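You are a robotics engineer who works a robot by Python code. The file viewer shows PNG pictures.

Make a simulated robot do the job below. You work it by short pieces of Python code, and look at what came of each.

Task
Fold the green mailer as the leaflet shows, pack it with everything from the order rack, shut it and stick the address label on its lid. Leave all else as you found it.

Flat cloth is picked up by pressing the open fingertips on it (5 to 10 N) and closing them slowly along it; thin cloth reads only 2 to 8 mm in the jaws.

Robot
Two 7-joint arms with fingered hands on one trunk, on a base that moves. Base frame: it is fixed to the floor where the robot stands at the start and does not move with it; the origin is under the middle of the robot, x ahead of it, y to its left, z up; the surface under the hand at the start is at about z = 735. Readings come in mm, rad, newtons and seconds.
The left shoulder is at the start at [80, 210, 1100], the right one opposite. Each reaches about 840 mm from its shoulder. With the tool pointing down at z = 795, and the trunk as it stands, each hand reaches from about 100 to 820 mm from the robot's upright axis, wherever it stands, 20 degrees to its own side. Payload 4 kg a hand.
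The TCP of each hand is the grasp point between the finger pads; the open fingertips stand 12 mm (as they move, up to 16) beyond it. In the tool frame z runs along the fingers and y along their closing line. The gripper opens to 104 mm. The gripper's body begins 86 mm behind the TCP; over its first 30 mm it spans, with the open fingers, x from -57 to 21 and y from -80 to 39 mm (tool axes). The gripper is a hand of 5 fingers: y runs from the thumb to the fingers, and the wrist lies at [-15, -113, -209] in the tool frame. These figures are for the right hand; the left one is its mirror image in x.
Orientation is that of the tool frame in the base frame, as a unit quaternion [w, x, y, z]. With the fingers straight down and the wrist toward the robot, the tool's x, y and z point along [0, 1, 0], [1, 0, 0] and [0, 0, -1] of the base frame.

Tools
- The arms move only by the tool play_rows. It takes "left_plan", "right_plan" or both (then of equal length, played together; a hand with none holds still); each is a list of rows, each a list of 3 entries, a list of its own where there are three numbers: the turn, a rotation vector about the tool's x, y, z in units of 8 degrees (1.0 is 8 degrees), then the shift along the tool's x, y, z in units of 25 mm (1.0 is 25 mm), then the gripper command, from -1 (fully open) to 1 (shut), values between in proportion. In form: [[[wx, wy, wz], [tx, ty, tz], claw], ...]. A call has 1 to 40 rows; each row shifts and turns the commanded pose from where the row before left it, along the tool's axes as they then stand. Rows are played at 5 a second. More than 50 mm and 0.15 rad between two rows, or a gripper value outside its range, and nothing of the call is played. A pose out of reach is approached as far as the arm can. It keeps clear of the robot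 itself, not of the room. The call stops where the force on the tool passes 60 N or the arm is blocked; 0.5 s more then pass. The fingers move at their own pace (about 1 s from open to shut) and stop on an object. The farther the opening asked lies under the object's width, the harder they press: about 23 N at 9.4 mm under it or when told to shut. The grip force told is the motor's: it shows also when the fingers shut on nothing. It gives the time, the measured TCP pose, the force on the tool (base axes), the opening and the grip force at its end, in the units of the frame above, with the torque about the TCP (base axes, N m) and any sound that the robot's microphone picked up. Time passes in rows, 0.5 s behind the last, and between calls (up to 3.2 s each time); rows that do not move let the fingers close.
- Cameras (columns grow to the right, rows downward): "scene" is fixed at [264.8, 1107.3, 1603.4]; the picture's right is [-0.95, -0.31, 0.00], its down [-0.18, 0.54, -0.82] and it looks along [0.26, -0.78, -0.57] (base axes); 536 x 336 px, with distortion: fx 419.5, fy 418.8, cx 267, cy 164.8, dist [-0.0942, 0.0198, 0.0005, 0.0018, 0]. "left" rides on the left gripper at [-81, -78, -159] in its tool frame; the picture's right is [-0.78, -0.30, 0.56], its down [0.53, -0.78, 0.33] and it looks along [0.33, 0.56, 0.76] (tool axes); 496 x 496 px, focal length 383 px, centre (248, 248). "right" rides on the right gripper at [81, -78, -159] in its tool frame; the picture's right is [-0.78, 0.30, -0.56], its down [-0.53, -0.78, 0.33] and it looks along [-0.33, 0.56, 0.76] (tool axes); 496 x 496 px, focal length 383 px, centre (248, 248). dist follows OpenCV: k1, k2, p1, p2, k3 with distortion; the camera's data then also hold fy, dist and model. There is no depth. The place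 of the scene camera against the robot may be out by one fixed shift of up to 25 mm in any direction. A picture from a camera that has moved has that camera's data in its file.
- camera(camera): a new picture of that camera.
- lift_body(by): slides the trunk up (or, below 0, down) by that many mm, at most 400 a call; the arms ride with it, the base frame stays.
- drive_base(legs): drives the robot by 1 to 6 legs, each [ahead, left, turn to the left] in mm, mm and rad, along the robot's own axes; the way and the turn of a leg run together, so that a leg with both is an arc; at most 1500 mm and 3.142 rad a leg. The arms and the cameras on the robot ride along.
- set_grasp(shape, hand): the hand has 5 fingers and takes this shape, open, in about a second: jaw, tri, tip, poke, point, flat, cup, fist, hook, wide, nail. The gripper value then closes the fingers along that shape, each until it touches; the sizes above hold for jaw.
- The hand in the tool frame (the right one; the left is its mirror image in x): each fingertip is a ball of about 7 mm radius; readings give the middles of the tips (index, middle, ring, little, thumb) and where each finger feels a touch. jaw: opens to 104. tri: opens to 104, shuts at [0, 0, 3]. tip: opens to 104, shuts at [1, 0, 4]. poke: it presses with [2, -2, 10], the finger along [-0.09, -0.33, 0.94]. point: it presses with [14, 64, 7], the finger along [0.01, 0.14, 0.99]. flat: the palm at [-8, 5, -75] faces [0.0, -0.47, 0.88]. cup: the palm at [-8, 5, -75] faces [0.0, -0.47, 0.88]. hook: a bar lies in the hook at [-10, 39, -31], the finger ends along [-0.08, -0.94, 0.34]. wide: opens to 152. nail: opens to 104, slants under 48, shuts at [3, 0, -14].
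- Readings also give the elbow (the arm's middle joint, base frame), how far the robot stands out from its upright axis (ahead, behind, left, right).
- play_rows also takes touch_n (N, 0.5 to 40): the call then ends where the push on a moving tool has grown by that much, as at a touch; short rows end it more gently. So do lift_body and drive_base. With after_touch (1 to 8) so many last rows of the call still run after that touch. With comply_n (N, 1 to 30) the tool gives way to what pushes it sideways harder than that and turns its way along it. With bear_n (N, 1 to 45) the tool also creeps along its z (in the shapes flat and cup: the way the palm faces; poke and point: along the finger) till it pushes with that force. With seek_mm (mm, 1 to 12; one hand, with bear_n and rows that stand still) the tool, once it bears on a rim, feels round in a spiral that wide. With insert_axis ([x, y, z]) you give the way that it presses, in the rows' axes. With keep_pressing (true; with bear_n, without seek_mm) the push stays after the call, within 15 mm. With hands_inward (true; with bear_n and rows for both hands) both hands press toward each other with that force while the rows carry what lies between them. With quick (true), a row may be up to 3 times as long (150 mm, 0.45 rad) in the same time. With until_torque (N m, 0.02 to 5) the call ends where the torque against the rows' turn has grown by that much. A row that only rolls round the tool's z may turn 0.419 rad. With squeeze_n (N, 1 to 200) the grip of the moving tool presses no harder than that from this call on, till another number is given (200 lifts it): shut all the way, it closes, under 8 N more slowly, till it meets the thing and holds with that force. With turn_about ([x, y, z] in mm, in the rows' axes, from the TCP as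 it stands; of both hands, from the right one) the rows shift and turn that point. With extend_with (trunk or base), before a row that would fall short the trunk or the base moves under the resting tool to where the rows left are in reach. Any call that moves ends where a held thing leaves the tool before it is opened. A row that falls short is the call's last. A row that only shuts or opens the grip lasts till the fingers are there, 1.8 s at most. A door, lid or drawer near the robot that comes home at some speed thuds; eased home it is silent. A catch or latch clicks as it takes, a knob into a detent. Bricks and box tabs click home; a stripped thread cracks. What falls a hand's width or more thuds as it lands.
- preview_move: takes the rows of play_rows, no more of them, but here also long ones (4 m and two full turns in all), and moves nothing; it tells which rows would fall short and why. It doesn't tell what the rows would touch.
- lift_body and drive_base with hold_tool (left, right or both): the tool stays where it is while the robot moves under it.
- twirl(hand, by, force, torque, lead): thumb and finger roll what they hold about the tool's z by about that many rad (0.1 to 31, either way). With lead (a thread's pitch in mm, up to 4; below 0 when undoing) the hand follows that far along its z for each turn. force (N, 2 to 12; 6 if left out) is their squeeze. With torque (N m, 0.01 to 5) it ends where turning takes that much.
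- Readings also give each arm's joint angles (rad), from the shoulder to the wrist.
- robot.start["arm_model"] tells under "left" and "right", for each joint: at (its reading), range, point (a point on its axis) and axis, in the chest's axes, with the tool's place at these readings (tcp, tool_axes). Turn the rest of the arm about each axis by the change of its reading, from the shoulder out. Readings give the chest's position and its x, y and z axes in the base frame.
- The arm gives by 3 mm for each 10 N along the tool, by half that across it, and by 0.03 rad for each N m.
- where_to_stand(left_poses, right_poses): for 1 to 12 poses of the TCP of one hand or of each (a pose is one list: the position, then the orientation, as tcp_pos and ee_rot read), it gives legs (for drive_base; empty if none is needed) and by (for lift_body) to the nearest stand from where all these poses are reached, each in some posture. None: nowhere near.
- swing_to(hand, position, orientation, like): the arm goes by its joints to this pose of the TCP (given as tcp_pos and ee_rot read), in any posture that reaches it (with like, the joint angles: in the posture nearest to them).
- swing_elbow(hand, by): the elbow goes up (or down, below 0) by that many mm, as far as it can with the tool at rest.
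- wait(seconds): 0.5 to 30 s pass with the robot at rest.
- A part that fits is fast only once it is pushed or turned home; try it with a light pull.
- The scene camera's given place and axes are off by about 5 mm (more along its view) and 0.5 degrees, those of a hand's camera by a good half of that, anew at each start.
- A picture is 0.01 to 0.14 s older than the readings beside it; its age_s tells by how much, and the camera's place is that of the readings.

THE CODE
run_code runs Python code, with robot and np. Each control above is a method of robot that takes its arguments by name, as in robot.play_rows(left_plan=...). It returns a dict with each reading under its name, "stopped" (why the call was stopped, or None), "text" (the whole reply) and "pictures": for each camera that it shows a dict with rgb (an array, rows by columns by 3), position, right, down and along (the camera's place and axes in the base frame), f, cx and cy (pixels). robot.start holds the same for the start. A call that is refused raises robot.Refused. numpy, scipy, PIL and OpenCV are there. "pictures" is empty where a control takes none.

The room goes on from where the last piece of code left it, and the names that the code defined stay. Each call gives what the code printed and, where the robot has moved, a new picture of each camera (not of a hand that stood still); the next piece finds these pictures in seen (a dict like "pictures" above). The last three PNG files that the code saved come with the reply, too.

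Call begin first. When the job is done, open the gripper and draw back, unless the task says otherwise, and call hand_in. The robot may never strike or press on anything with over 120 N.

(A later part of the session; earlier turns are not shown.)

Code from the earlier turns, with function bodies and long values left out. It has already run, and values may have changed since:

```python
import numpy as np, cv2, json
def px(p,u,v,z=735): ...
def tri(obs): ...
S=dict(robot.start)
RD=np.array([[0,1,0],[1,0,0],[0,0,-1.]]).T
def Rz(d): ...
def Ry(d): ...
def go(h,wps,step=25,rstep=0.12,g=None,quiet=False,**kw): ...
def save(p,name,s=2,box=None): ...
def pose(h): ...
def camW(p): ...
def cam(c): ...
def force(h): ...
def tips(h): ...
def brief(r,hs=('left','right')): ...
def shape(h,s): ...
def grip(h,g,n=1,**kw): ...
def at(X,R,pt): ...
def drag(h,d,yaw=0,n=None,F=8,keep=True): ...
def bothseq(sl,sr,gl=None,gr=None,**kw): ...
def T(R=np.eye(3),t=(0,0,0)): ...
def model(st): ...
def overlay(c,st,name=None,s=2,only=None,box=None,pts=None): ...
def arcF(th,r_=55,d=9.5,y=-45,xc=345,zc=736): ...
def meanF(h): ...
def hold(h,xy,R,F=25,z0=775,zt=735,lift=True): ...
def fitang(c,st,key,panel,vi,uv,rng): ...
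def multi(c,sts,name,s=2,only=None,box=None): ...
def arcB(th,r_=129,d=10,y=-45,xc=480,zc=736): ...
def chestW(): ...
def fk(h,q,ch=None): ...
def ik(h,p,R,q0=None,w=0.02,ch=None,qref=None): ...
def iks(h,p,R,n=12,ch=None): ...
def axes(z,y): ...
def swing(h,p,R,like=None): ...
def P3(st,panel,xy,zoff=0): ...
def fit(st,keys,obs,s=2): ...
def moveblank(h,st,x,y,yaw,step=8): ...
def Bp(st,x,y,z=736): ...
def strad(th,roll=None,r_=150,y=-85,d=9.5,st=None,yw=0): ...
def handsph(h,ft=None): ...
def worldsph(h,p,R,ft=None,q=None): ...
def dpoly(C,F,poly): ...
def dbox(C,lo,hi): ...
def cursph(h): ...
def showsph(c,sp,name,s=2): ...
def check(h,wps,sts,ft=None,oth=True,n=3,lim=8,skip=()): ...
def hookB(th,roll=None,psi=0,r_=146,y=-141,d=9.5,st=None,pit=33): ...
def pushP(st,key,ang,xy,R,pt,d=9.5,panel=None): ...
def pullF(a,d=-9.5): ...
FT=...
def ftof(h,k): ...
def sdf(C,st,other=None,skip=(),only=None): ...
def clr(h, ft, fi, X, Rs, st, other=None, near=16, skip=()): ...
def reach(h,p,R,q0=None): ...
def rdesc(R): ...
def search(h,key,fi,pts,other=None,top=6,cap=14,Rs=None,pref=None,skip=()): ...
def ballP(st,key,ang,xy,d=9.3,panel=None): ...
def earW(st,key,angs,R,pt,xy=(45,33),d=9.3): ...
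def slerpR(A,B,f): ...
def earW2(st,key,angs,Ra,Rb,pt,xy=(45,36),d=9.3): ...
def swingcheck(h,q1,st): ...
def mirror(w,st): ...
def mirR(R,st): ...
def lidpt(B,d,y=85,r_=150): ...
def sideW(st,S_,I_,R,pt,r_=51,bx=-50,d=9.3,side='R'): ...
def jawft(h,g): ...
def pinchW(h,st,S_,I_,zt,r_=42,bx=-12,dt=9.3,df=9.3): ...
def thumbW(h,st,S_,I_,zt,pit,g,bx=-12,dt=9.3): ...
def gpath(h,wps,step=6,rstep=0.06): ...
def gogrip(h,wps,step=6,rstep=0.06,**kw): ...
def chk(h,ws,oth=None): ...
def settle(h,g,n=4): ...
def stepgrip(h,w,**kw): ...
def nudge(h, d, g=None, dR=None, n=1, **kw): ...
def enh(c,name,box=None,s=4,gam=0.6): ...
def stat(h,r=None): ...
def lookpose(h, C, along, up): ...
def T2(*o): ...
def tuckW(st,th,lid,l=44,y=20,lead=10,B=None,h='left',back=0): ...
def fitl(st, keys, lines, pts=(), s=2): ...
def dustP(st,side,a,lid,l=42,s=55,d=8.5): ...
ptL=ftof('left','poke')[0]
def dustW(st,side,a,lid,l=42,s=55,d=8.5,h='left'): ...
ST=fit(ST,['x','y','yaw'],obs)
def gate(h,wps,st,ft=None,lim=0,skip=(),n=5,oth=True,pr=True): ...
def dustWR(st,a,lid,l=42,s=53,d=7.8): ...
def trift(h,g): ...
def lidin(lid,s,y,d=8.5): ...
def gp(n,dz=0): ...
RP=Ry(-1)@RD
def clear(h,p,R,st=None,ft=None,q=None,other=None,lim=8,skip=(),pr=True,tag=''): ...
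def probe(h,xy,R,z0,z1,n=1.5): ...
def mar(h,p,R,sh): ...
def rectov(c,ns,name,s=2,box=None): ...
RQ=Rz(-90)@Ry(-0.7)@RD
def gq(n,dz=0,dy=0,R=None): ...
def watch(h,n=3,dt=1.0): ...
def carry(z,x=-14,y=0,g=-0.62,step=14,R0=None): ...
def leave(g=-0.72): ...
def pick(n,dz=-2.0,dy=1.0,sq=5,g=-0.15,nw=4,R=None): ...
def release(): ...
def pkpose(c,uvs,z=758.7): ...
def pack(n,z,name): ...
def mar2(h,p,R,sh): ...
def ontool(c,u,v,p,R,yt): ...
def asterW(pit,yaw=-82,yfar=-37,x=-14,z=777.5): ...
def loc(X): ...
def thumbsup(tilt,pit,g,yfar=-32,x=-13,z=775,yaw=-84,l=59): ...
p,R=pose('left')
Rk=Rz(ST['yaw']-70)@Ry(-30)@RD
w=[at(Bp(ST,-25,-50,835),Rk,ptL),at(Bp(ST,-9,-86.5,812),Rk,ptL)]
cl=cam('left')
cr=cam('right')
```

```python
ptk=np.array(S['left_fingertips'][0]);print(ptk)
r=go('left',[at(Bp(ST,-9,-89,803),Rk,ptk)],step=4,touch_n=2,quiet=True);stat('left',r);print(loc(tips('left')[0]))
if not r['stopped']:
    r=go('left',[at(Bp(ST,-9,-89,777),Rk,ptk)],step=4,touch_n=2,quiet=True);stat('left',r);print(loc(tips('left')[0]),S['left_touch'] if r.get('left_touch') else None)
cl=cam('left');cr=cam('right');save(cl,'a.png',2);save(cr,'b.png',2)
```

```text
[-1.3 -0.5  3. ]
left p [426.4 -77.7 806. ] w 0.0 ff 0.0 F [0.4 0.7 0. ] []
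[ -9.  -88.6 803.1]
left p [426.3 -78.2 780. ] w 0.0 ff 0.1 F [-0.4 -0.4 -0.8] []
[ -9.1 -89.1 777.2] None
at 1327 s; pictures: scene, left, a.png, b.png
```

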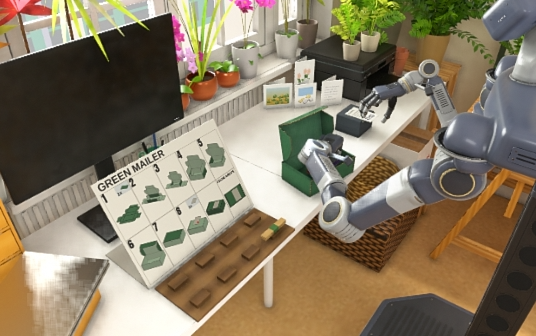

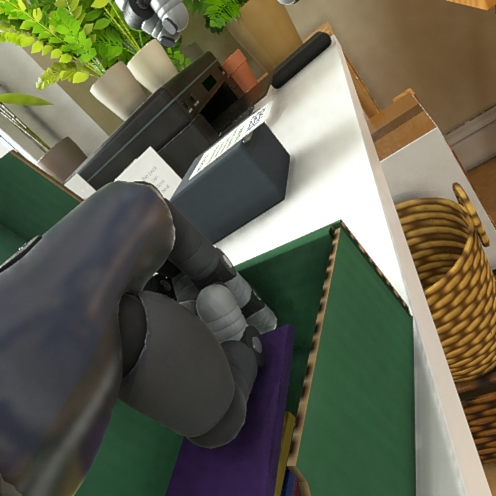

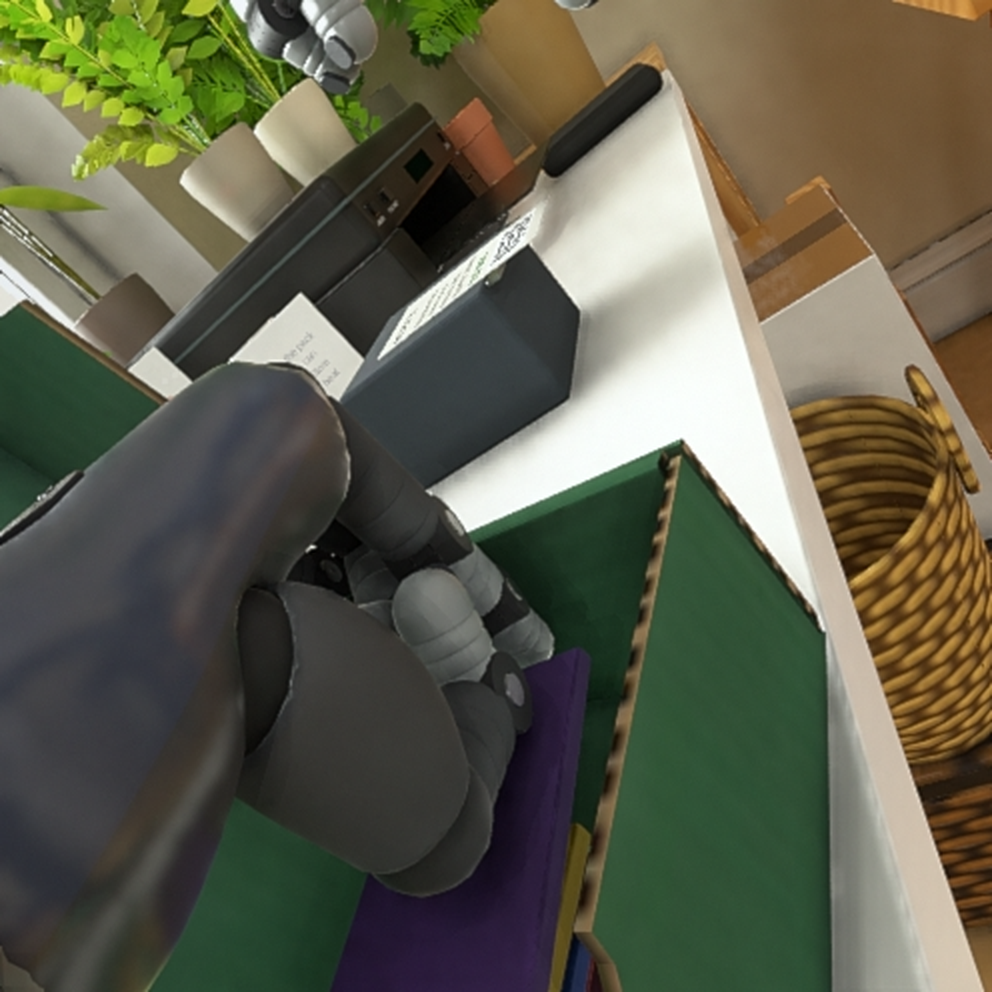

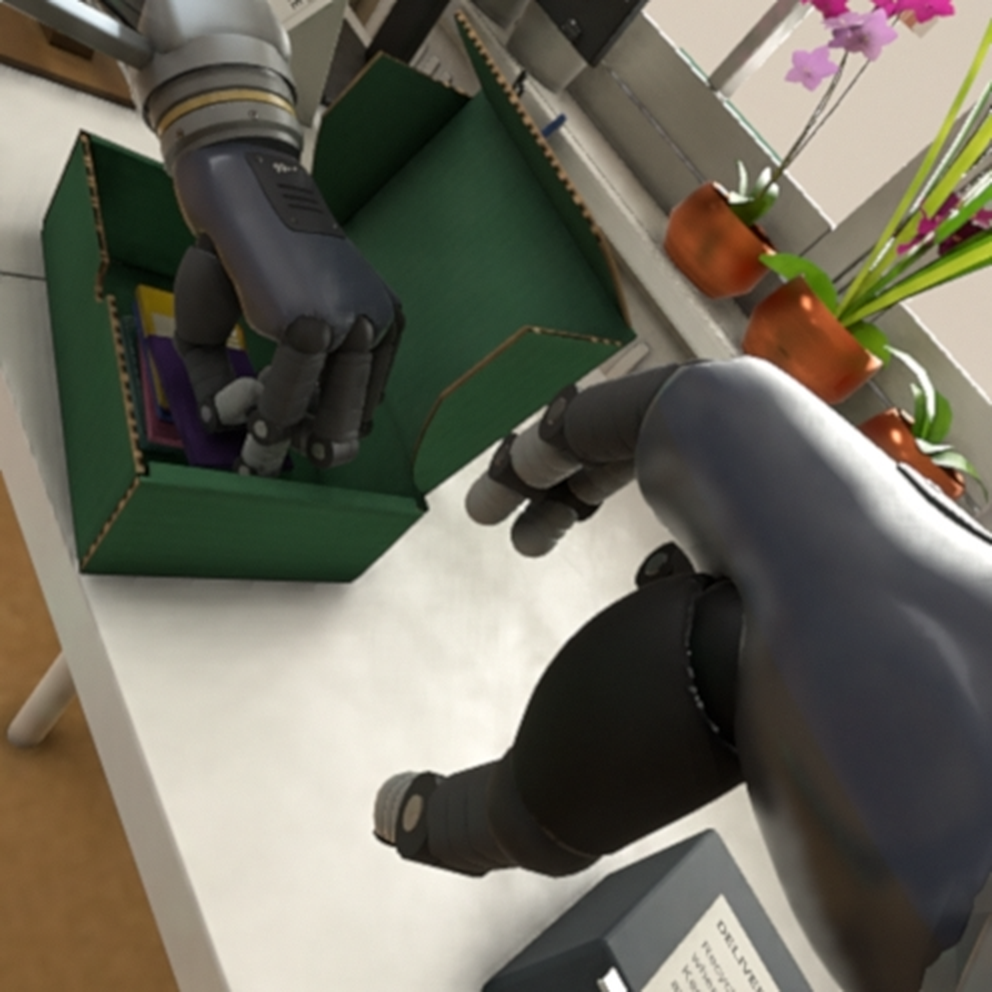

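```python
r=go('left',[at(Bp(ST,-9.5,-82,777),Rk,ptk),at(Bp(ST,-12,-64,777),Rk,ptk)],step=2.5,touch_n=2.5,quiet=True);stat('left',r);print(loc(tips('left')[0]),S['left_touch'] if r.get('left_touch') else None)
cl=cam('left');cr=cam('right');save(cl,'a.png',2);save(cr,'b.png',2)
```

```text
left p [429.5 -50.9 780.2] w 0.0 ff 0.1 F [ 0.1 -0.9 -0.1] []
[-11.5 -61.7 777.4] None
at 1330 s; pictures: scene, left, a.png, b.png
```

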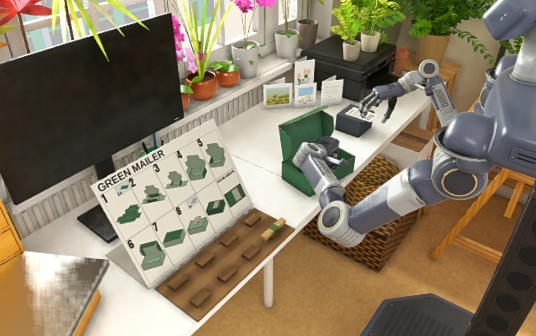

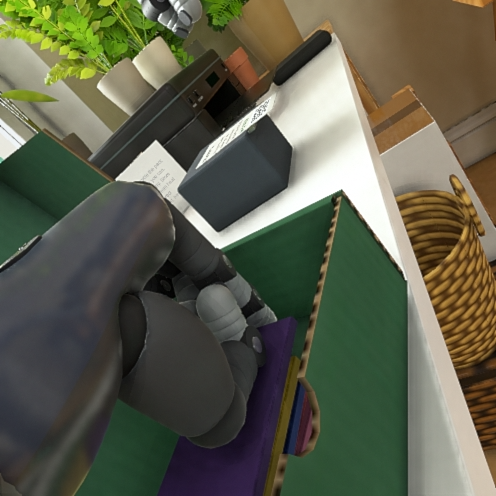

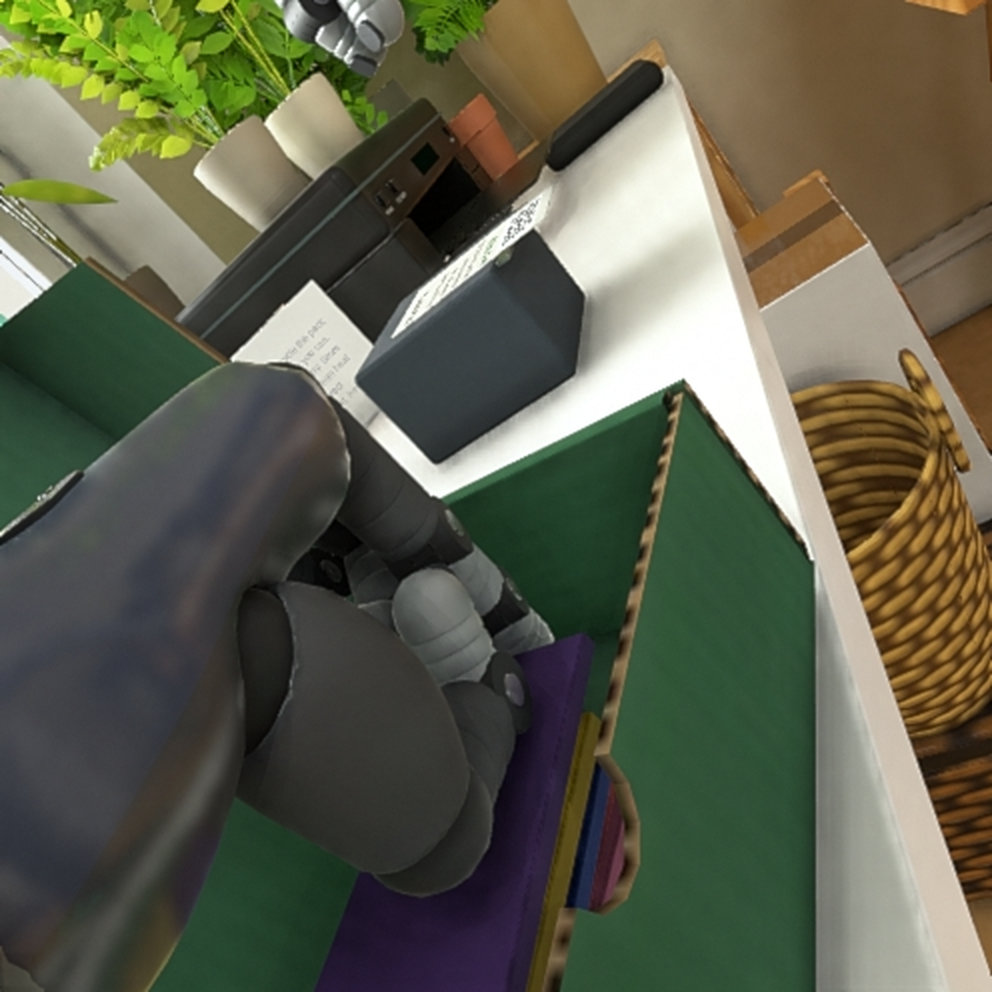

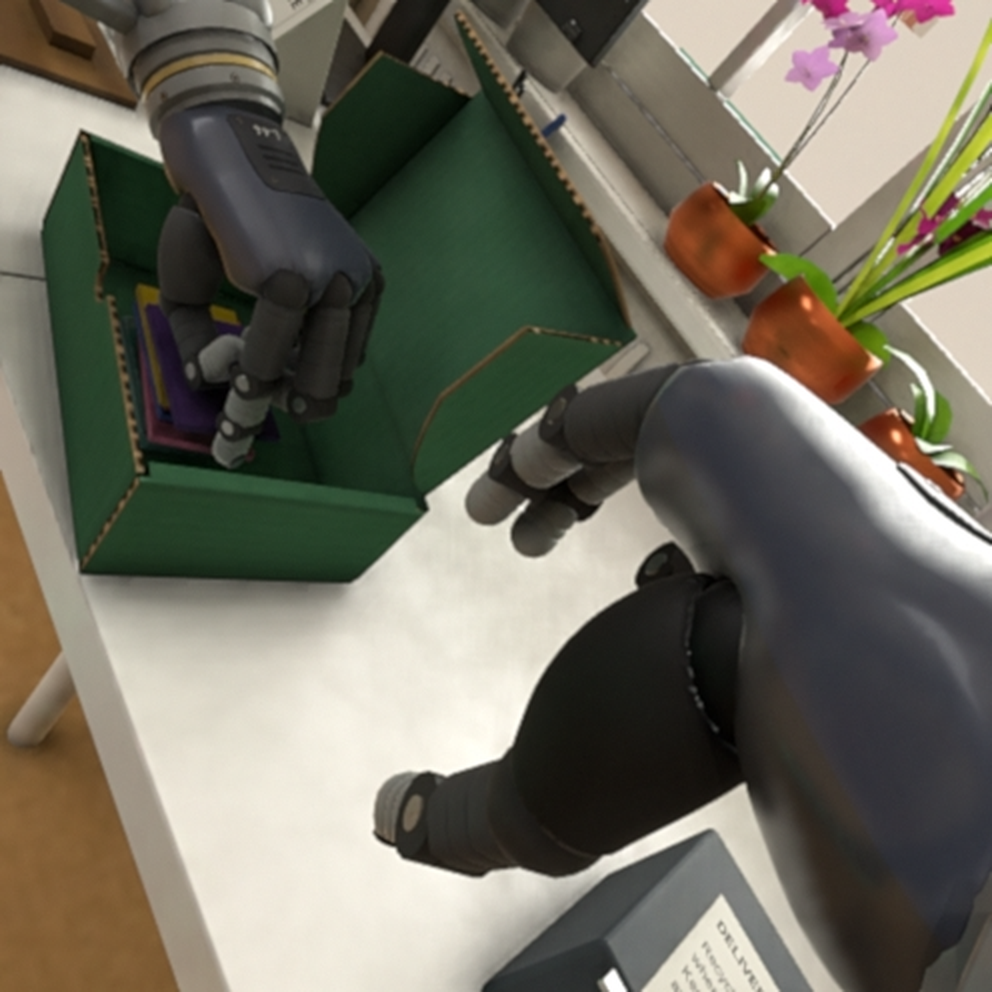

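```python
r=nudge('left',Rz(ST['yaw'])@np.array([-1,12,0.]),n=6,touch_n=2.5);print(loc(tips('left')[0]))
r=nudge('left',Rz(ST['yaw'])@np.array([0,-8,0.]),n=2)
w=[at(Bp(ST,-14,-60,812),Rk,ptk),at(Bp(ST,-40,0,845),Rk,ptk)]
if gate('left',w,ST,ft=ftof('left','poke'),lim=2):
    r=go('left',w,step=12,touch_n=4,quiet=True);stat('left',r)
cl=cam('left');cr=cam('right');save(cl,'a.png',2);save(cr,'b.png',2)
```

```text
left p [430.3 -39.6 780.4] w 0.0 ff 0.1 F [-0.   0.1 -0.1] []
[-12.9 -50.5 777.6]
left p [428.2 -49.2 779.5] w 0.0 ff 0.1 F [ 0.2 -0.2 -1.1] []
gate ok {}
left p [415.9  16.1 847.9] w 0.0 ff 0.0 F [-0.6  0.5  0. ] []
at 1337 s; pictures: scene, left, a.png, b.png
```

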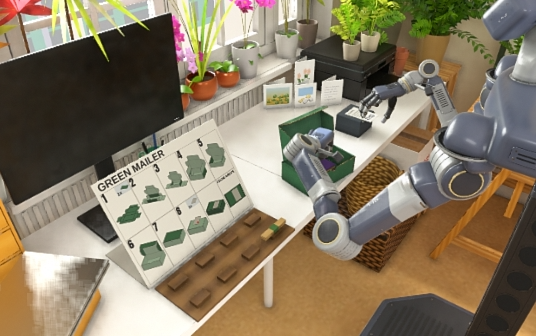

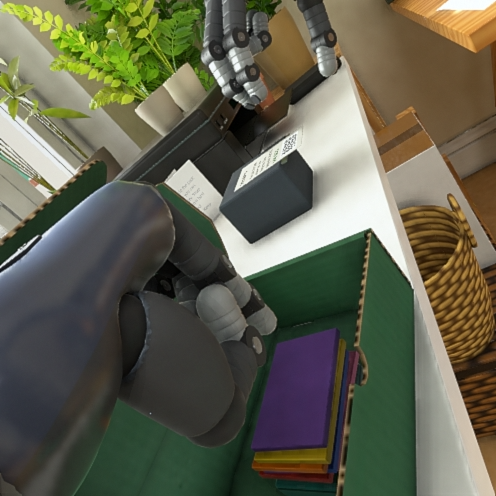

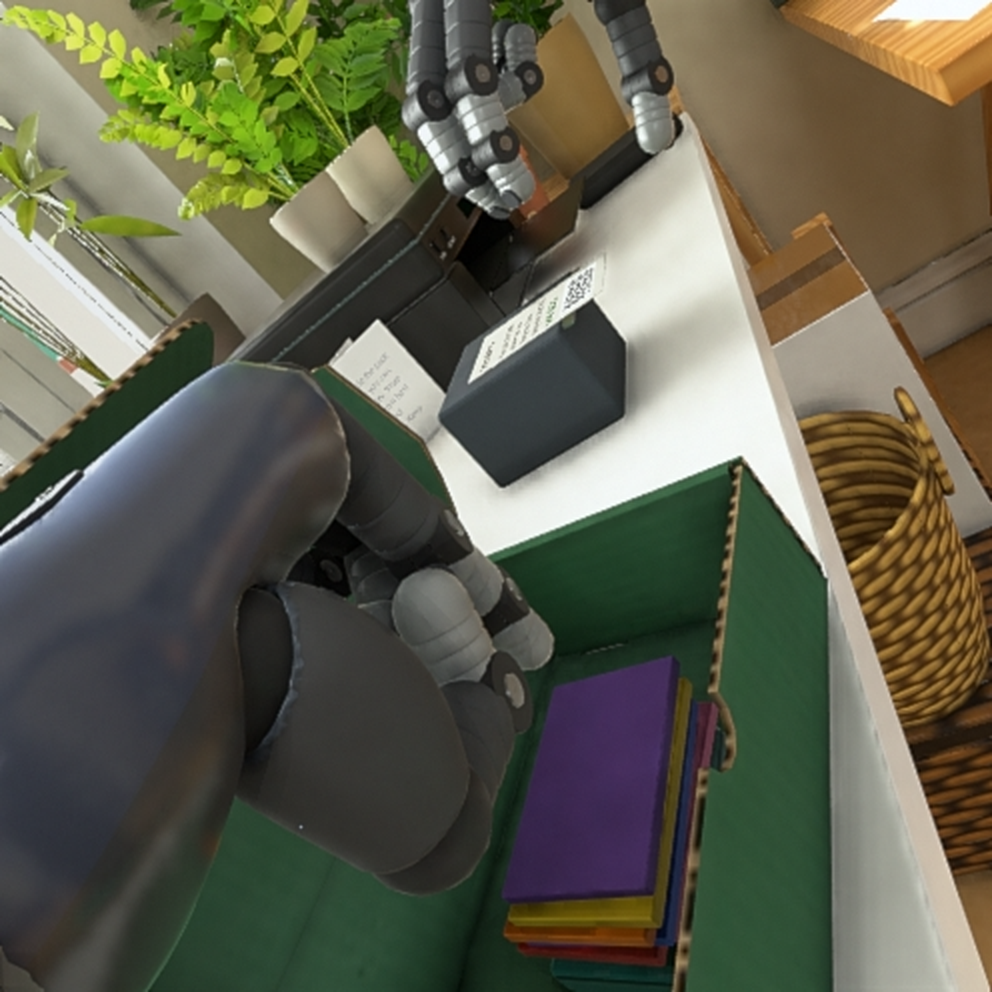

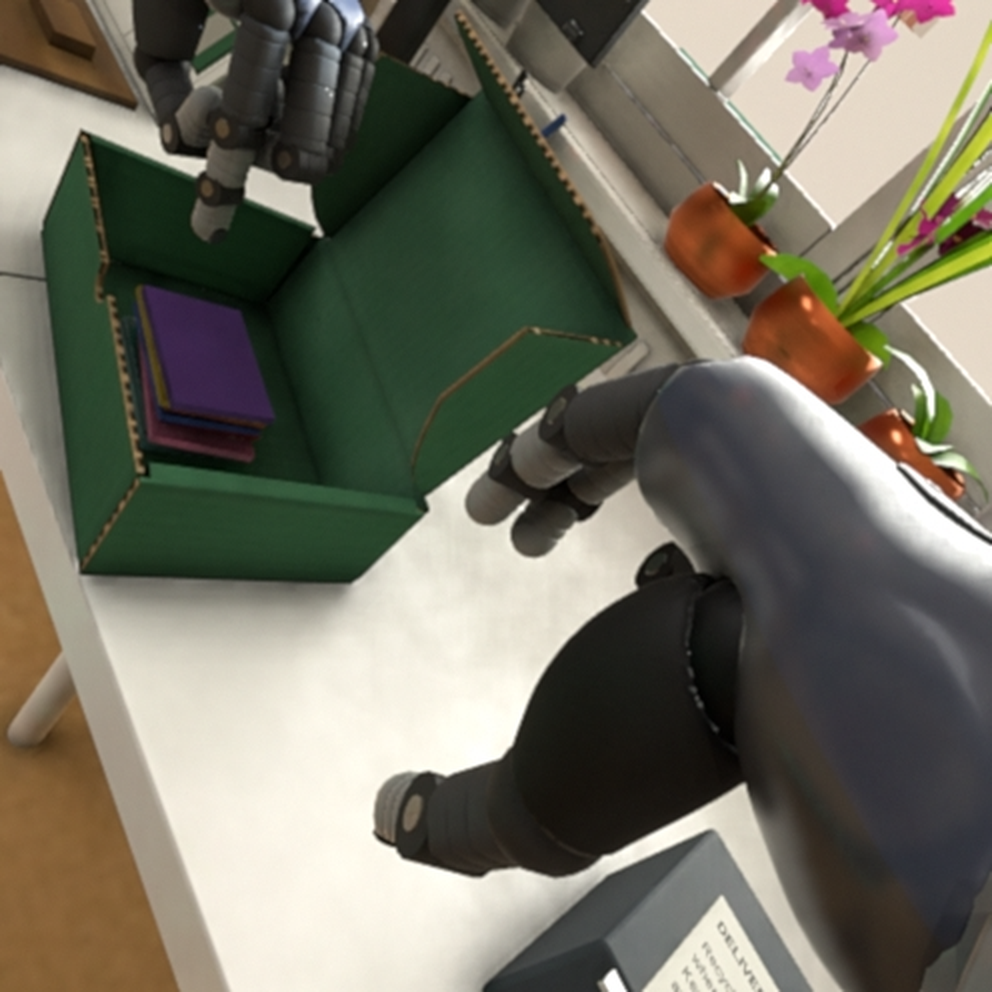

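```python
w=[(Bp(ST,-55,120,860),Rk),([400,300,850],Rz(-40)@Ry(-10)@RD),([392,335,825],RP)]
check('left',w,ST,ft=ftof('left','poke'))
if gate('left',w,ST,ft=ftof('left','poke'),lim=3):
    r=go('left',w,step=20,quiet=True);stat('left',r)
    shape('left','tri');grip('left',0.2,3,squeeze_n=14)
    brief(r,('left',))
c1=cam('left');rectov(c1,'sticks','a.png',2)
```

```text
0 [422.3 134.6 860. ] err 0 mar 0.71 clear
1 [400. 300. 850.] err 0 mar 0.65 clear
2 [392. 335. 825.] err 0 mar 0.62 clear
gate ok {}
left p [389.8 334.2 825.1] w 0.0 ff 0.1 F [ 0.1  0.4 -0.2] []
t=1342.0 stopped=None
 left: p=[389.8 334.3 825.2] z=[0.02, 0.01, -1.0] y=[1.0, -0.0, 0.02] F=[ 1.6 -0.6  0.3] w=40.9 ff=0.1 elbow=[ 31.1 496.  924.2] j=[1.26, 0.9, -1.41, 1.92, 0.65, -1.31, 0.48]
at 1345 s; pictures: scene, left, a.png
```

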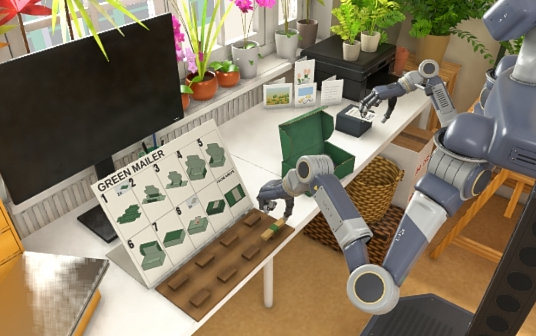

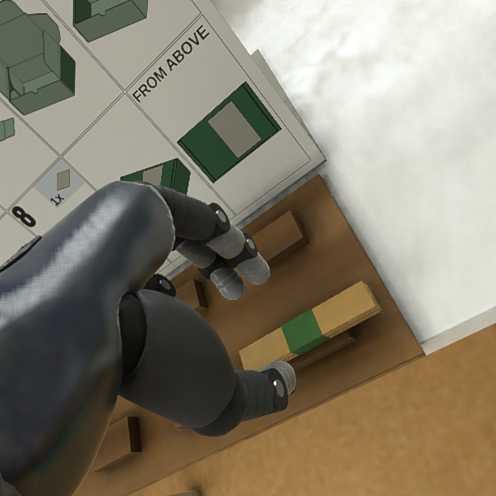

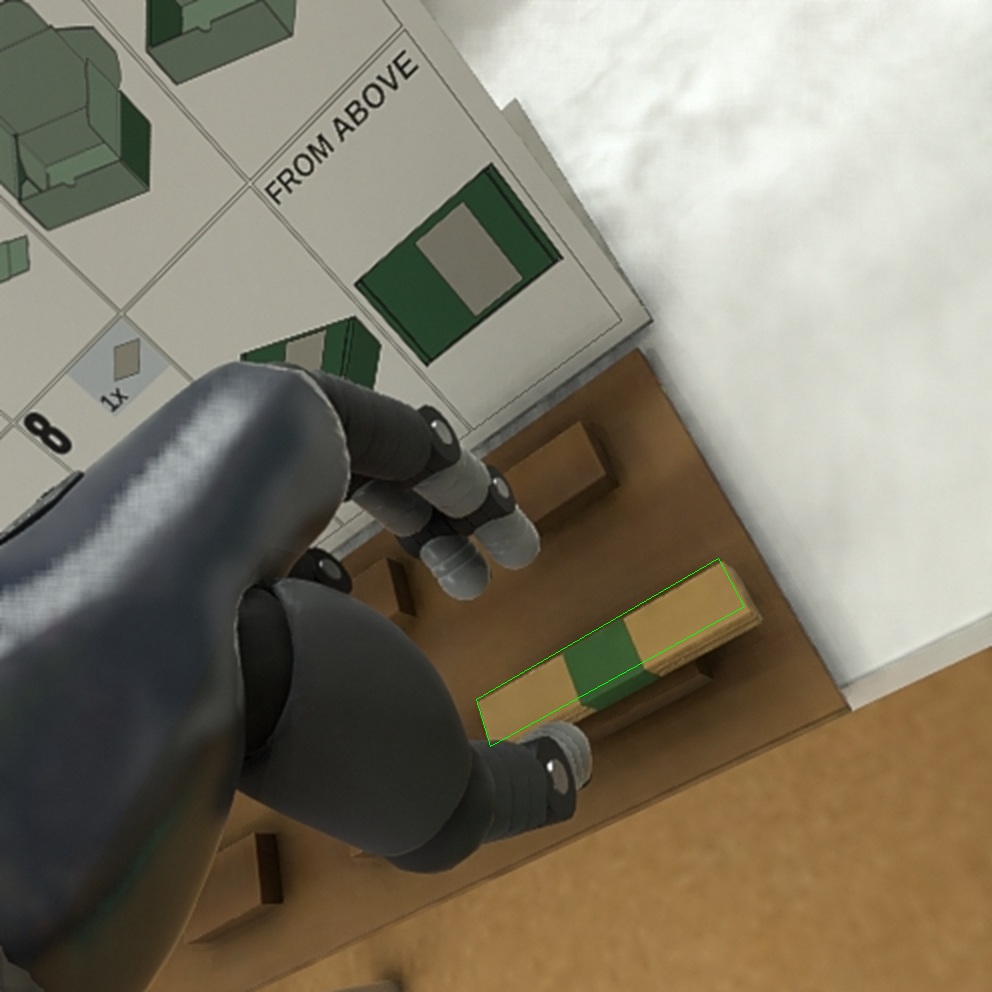

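```python
a=px(c1,580/2-.5,422/2-.5,754);b=px(c1,607/2-.5,467/2-.5,754);print(a,b,np.linalg.norm(a-b))
for uv in [(727,558),(753,600),(476,703)]:print(px(c1,uv[0]/2-.5,uv[1]/2-.5,765))
print(np.round(S['left_fingertips'],1))
X=np.array([398.6,333.0,761.3])
r=go('left',[at(X+[0,0,16],RP,[0,0,3.3])],step=8,touch_n=2.5,quiet=True);stat('left',r);print(np.round(tips('left')[[0,1,4]],1))
c2=cam('left');rectov(c2,'sticks','a.png',2)
```

```text
[489.4 310.  754. ] [465.  308.3 754. ] 24.42457639678407
[405.9 284.9 765. ]
[390.7 284.2 765. ]
[406.2 382.7 765. ]
[[ -9.3  28.    3.6]
 [  8.6  28.1   3.8]
 [ 24.3  -6.4 -55.4]
 [ 35.8  -8.  -60.4]
 [  0.3 -27.7   3.1]]
left p [398.1 332.2 780.8] w 40.9 ff 0.0 F [-0.5  0.  -0.1] []
[[426.1 322.8 777.8]
 [426.3 340.7 777.4]
 [370.5 332.5 777.2]]
at 1347 s; pictures: scene, left, a.png
```

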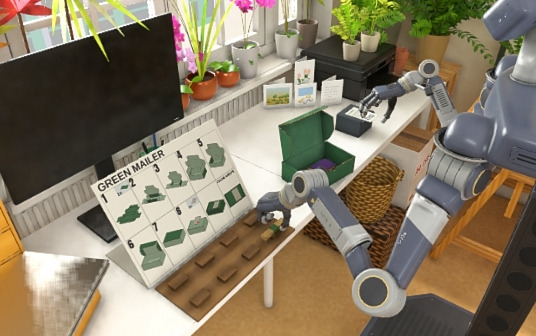

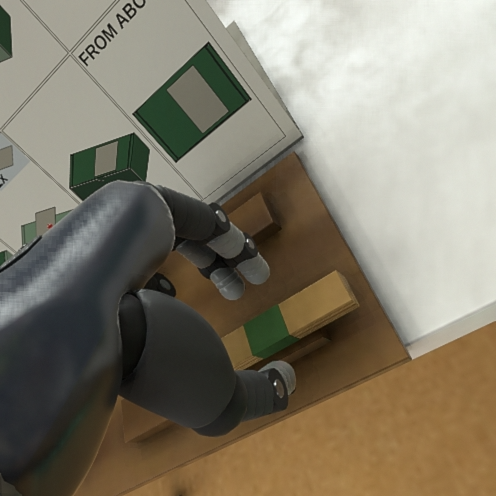

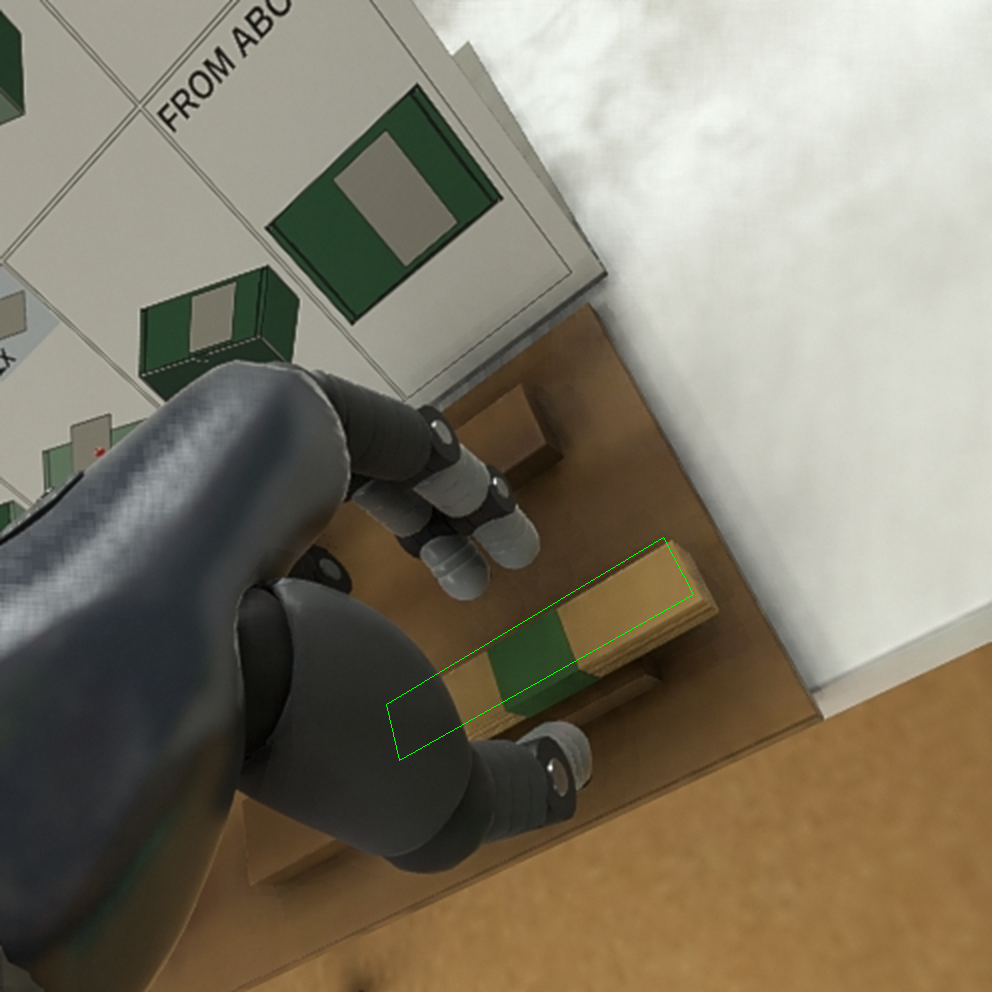

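```python
X=np.array([397.6,333.5,761.7])
r=go('left',[at(X,RP,[0,0,3.3])],step=4,touch_n=2.5,quiet=True);stat('left',r);print(np.round(tips('left')[[0,1,4]],1))
if not r['stopped']:
    grip('left',0.45,2,squeeze_n=6)
    r=grip('left',1,3,squeeze_n=6);stat('left',r);print(r.get('left_touch'),np.round(tips('left')[[0,1,4]],1))
    r=nudge('left',[0,0,6],n=2);r=watch('left',3)
c2=cam('left');save(c2,'a.png',2)
```

```text
left p [398.4 333.7 763.2] w 40.9 ff 0.2 F [ 0.2 -0.3  0.7] []
[[426.5 324.6 760.1]
 [426.5 342.5 760. ]
 [370.8 333.9 759.5]]
left p [398.5 335.  765.5] w 16.3 ff 5.8 F [2.  0.7 2.1] []
[[-9.7, 9.6, 7.5], [10.6, 9.5, 7.6], None, None, [-1.4, -9.5, 2.7]] [[411.4 326.7 760.9]
 [412.5 343.7 763.6]
 [382.9 334.3 763.1]]
left p [398.6 332.3 770.3] w 14.8 ff 5.6 F [ 0.1  0.4 -0.1] []
  w 14.8 ff 5.9 [[-8.0, 7.5, 3.5], [9.7, 8.2, 3.5], None, None, [-0.4, -12.0, 2.6]] None
  w 13.9 ff 6.0 [[-7.6, 7.3, 3.4], [9.7, 8.3, 4.4], None, None, [0.3, -10.3, 3.1]] None
  w 13.8 ff 6.0 [[-7.5, 7.0, 4.2], [10.1, 8.5, 4.0], None, None, [0.1, -11.6, 3.0]] None
at 1355 s; pictures: scene, left, a.png
```

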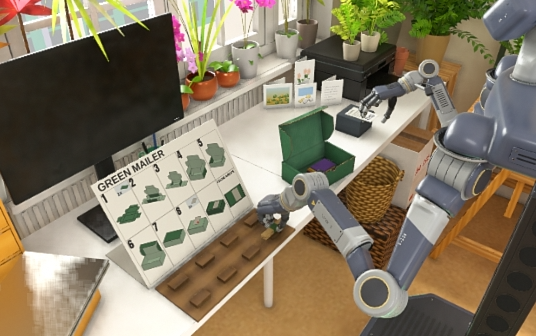

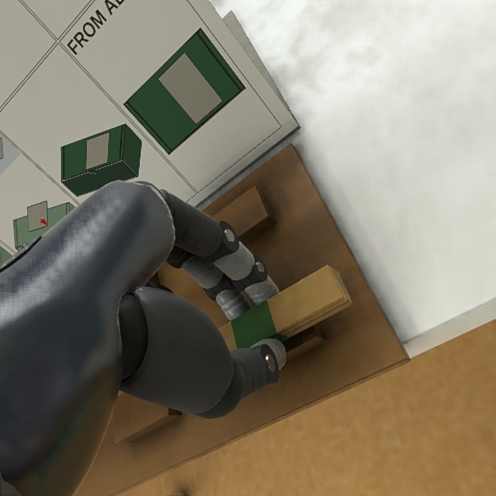

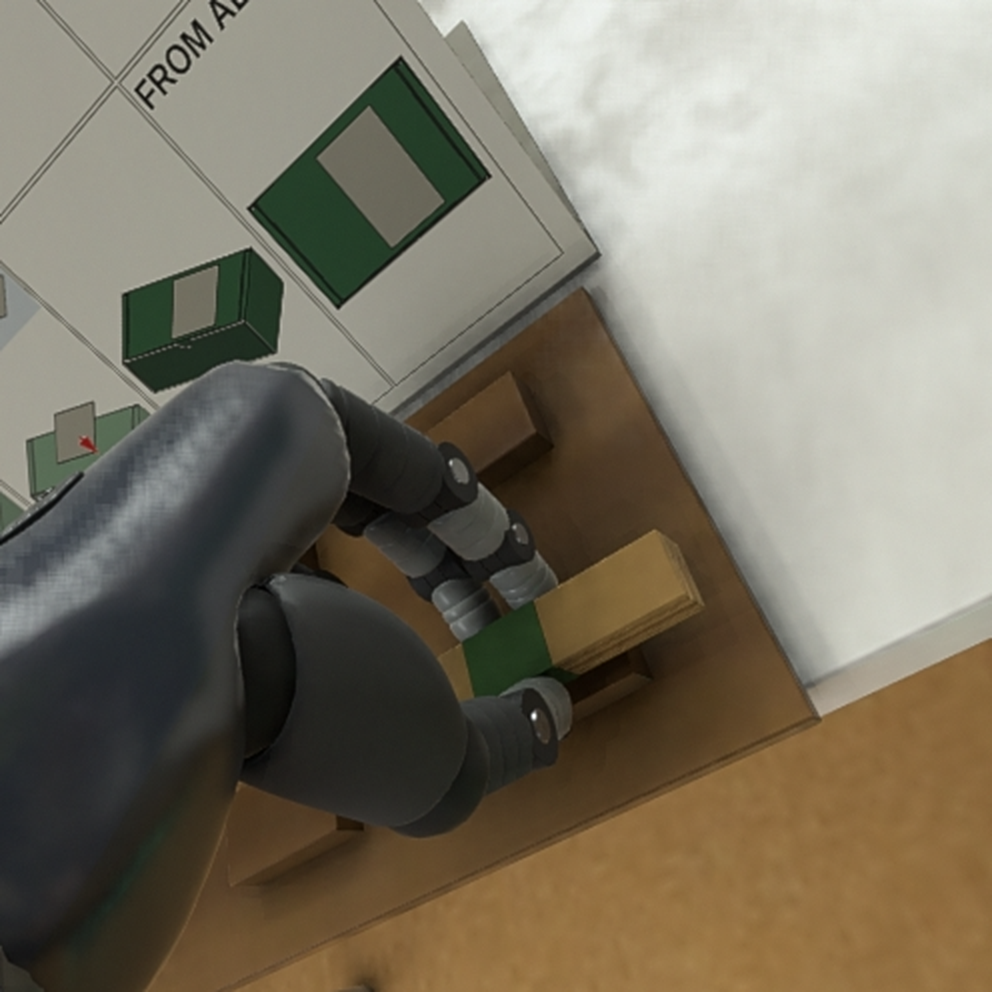

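```python
r=watch('left',5)
print(np.round(S['left_fingertips'],1))
c3=cam('left');save(c3,'a.png',4,(180,220,400,400))
RB_=Rz(ST['yaw'])@RP
p,R=pose('left')
w=[([p[0],p[1],800.],RP),([415,290,818],RP),(Bp(ST,-40,170,830),RB_),(Bp(ST,-35,0,830),RB_),(Bp(ST,-13,0,815),RB_),(Bp(ST,-13,-2,792),RB_)]
check('left',w,ST,ft=trift('left',0.5),skip=('rack',))
```

```text
w 14.1 ff 5.9 [[-9.1, 5.9, 4.1], [9.9, 8.5, 3.4], None, None, [-0.1, -10.8, 2.7]] None
  w 14.1 ff 5.9 [[-9.6, 5.0, 3.7], [10.0, 8.3, 3.3], None, None, [0.0, -10.2, 3.0]] None
  w 14.1 ff 6.0 [[-9.3, 5.9, 3.7], [9.9, 7.8, 3.7], None, None, [0.7, -11.4, 3.2]] None
  w 14.1 ff 6.4 [[-9.1, 6.0, 3.5], [9.7, 7.8, 3.7], None, None, [0.0, -11.3, 3.6]] None
  w 14.1 ff 6.4 [[-9.1, 5.5, 4.5], [9.9, 7.9, 3.4], None, None, [-0.5, -10.5, 3.4]] None
[[ -9.6  12.2   4.3]
 [  9.1  12.1   2.5]
 [ 25.5  -4.1 -66.4]
 [ 36.5  -5.4 -71.2]
 [  0.9 -16.5   2.9]]
0 [398.8 332.4 800. ] err 0 mar 0.58 clear
1 [415. 290. 818.] err 0 mar 0.66 clear
2 [447.  180.6 830. ] err 0 mar 0.78 clear
3 [417.7  13.  830. ] err 0 mar 0.65 clear
4 [439.3   8.6 815. ] err 0 mar 0.70 clear
5 [438.9   6.7 792. ] err 0 mar 0.71 clear
at 1360 s; pictures: scene, a.png
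```

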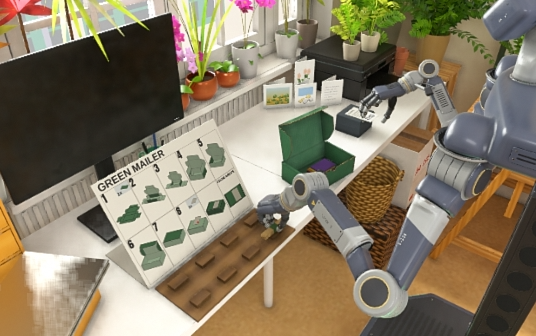

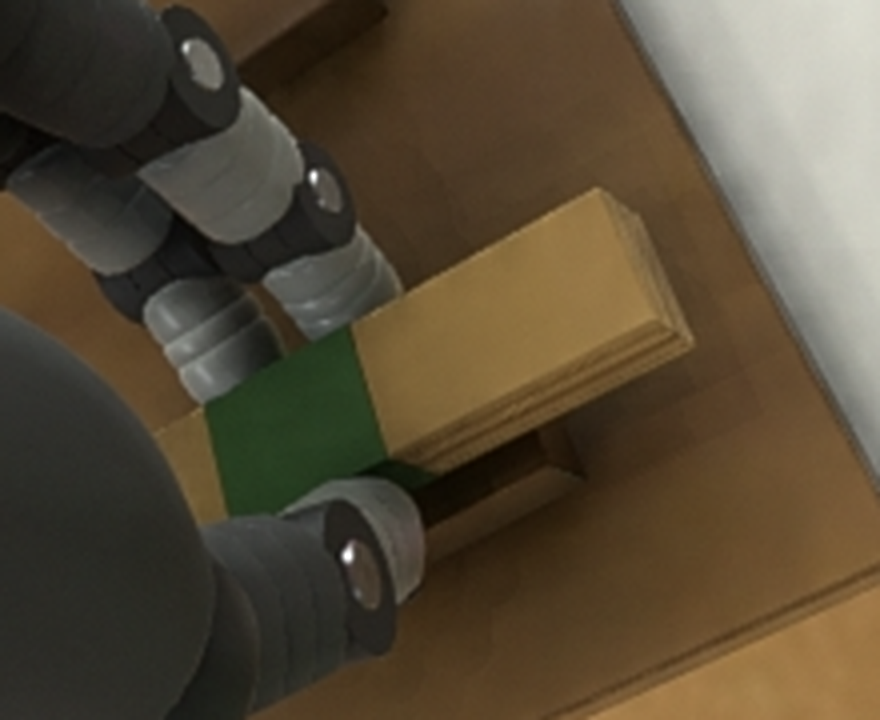

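```python
r=go('left',w[:1],step=7,quiet=True)
if not r['stopped']:r=go('left',w[1:5],step=12,quiet=True)
stat('left',r);print(r.get('left_touch'))
if not r['stopped']:
    r=go('left',[(Bp(ST,-13,-2,800),RB_)],step=5,touch_n=2.5,quiet=True);stat('left',r)
cl=cam('left');cr=cam('right');save(cl,'a.png',2);save(cr,'b.png',2)
```

```text
left p [439.9  10.4 814.8] w 14.1 ff 6.9 F [-0.3 -0.6 -0.3] []
[[-9.1, 6.8, 4.0], [9.6, 7.7, 2.4], None, None, [1.0, -11.6, 2.4]]
left p [439.5   5.7 801.6] w 14.1 ff 6.5 F [-0.7 -1.  -0.3] []
at 1370 s; pictures: scene, left, a.png, b.png
```

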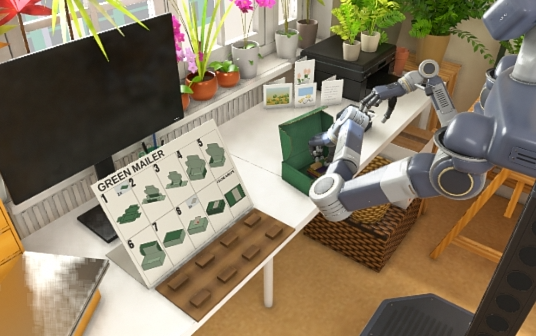

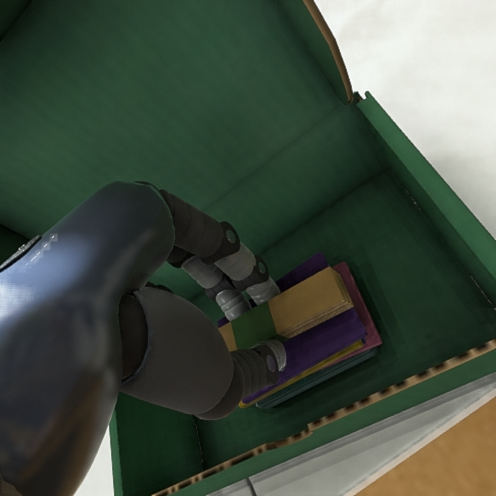

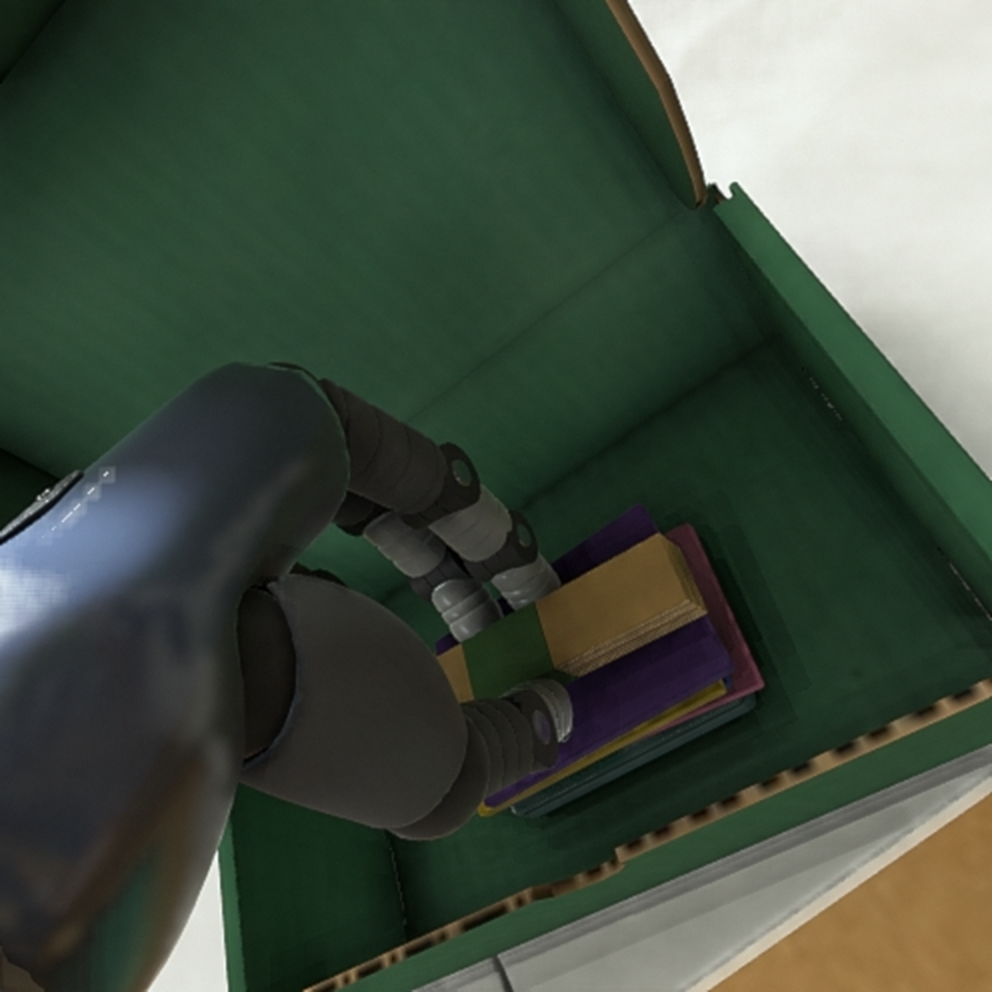

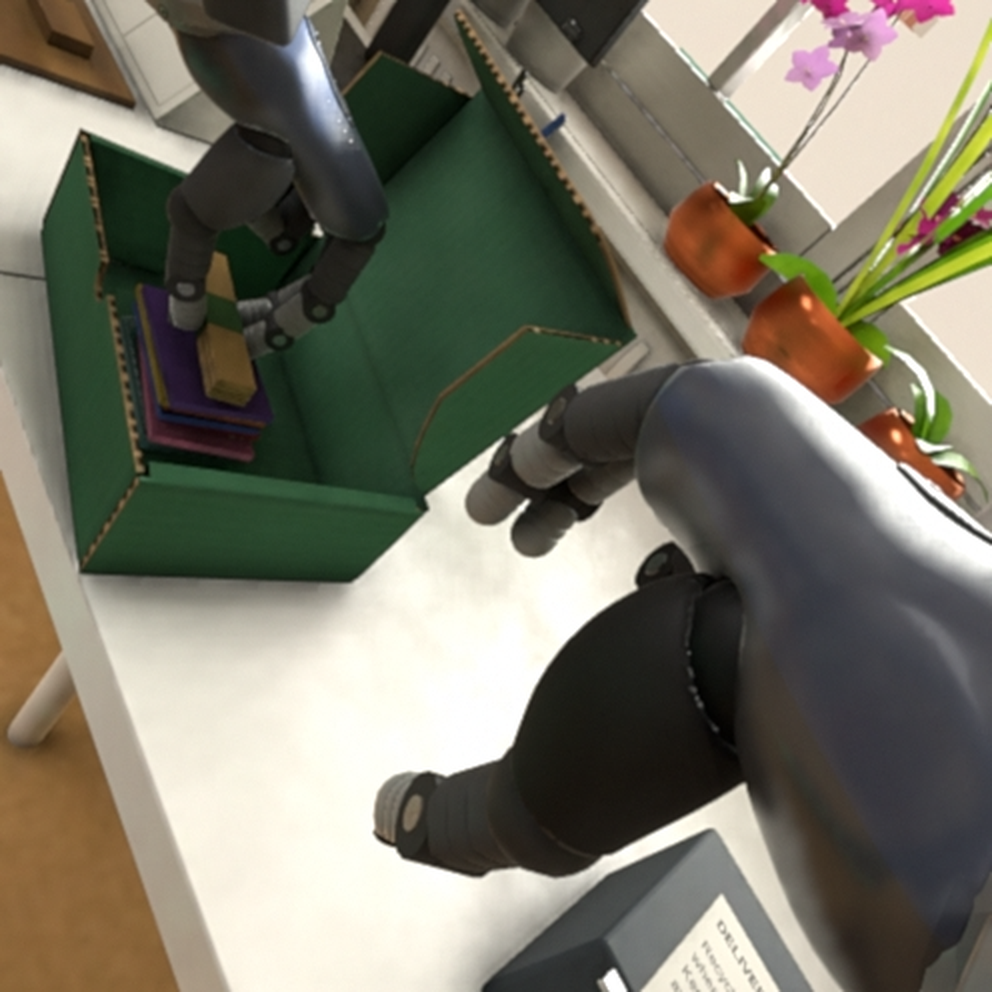

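```python
r=go('left',[(Bp(ST,-13,-2,792.5),RB_)],step=2,touch_n=1.5,quiet=True);stat('left',r);print(r.get('left_touch'))
if r['stopped'] or force('left')[2]>1.2: nudge('left',[0,0,1.5])
for g in (0.66,0.56,0.44):grip('left',g,1)
r=grip('left',0.44,1);stat('left',r)
r=nudge('left',[0,0,22],n=5)
r=go('left',[(Bp(ST,-40,10,850),RB_)],step=12,quiet=True)
cl=cam('left');cr=cam('right');save(cl,'a.png',2);save(cr,'b.png',2)
```

```text
left p [438.    7.8 794. ] w 14.2 ff 6.3 F [ 1.  -0.1 -0.9] ["stopped in row 5 (left hand): the force on the tool changed by as much as was asked; the commanded pose now lies on the row's line, as far along as the tool got"]
[[-9.2, 7.3, 5.2], [9.3, 8.1, 2.9], None, None, [0.5, -11.9, 4.0]]
left p [437.6   6.5 795.5] w 15.3 ff 5.6 F [0.  0.9 0.1] []
left p [437.7   6.4 795.7] w 30.3 ff 0.0 F [-0.1  0.6 -0.2] []
left p [438.6   5.8 817.4] w 30.3 ff 0.1 F [ 0.2 -0.3  0.2] []
at 1377 s; pictures: scene, left, a.png, b.png
```

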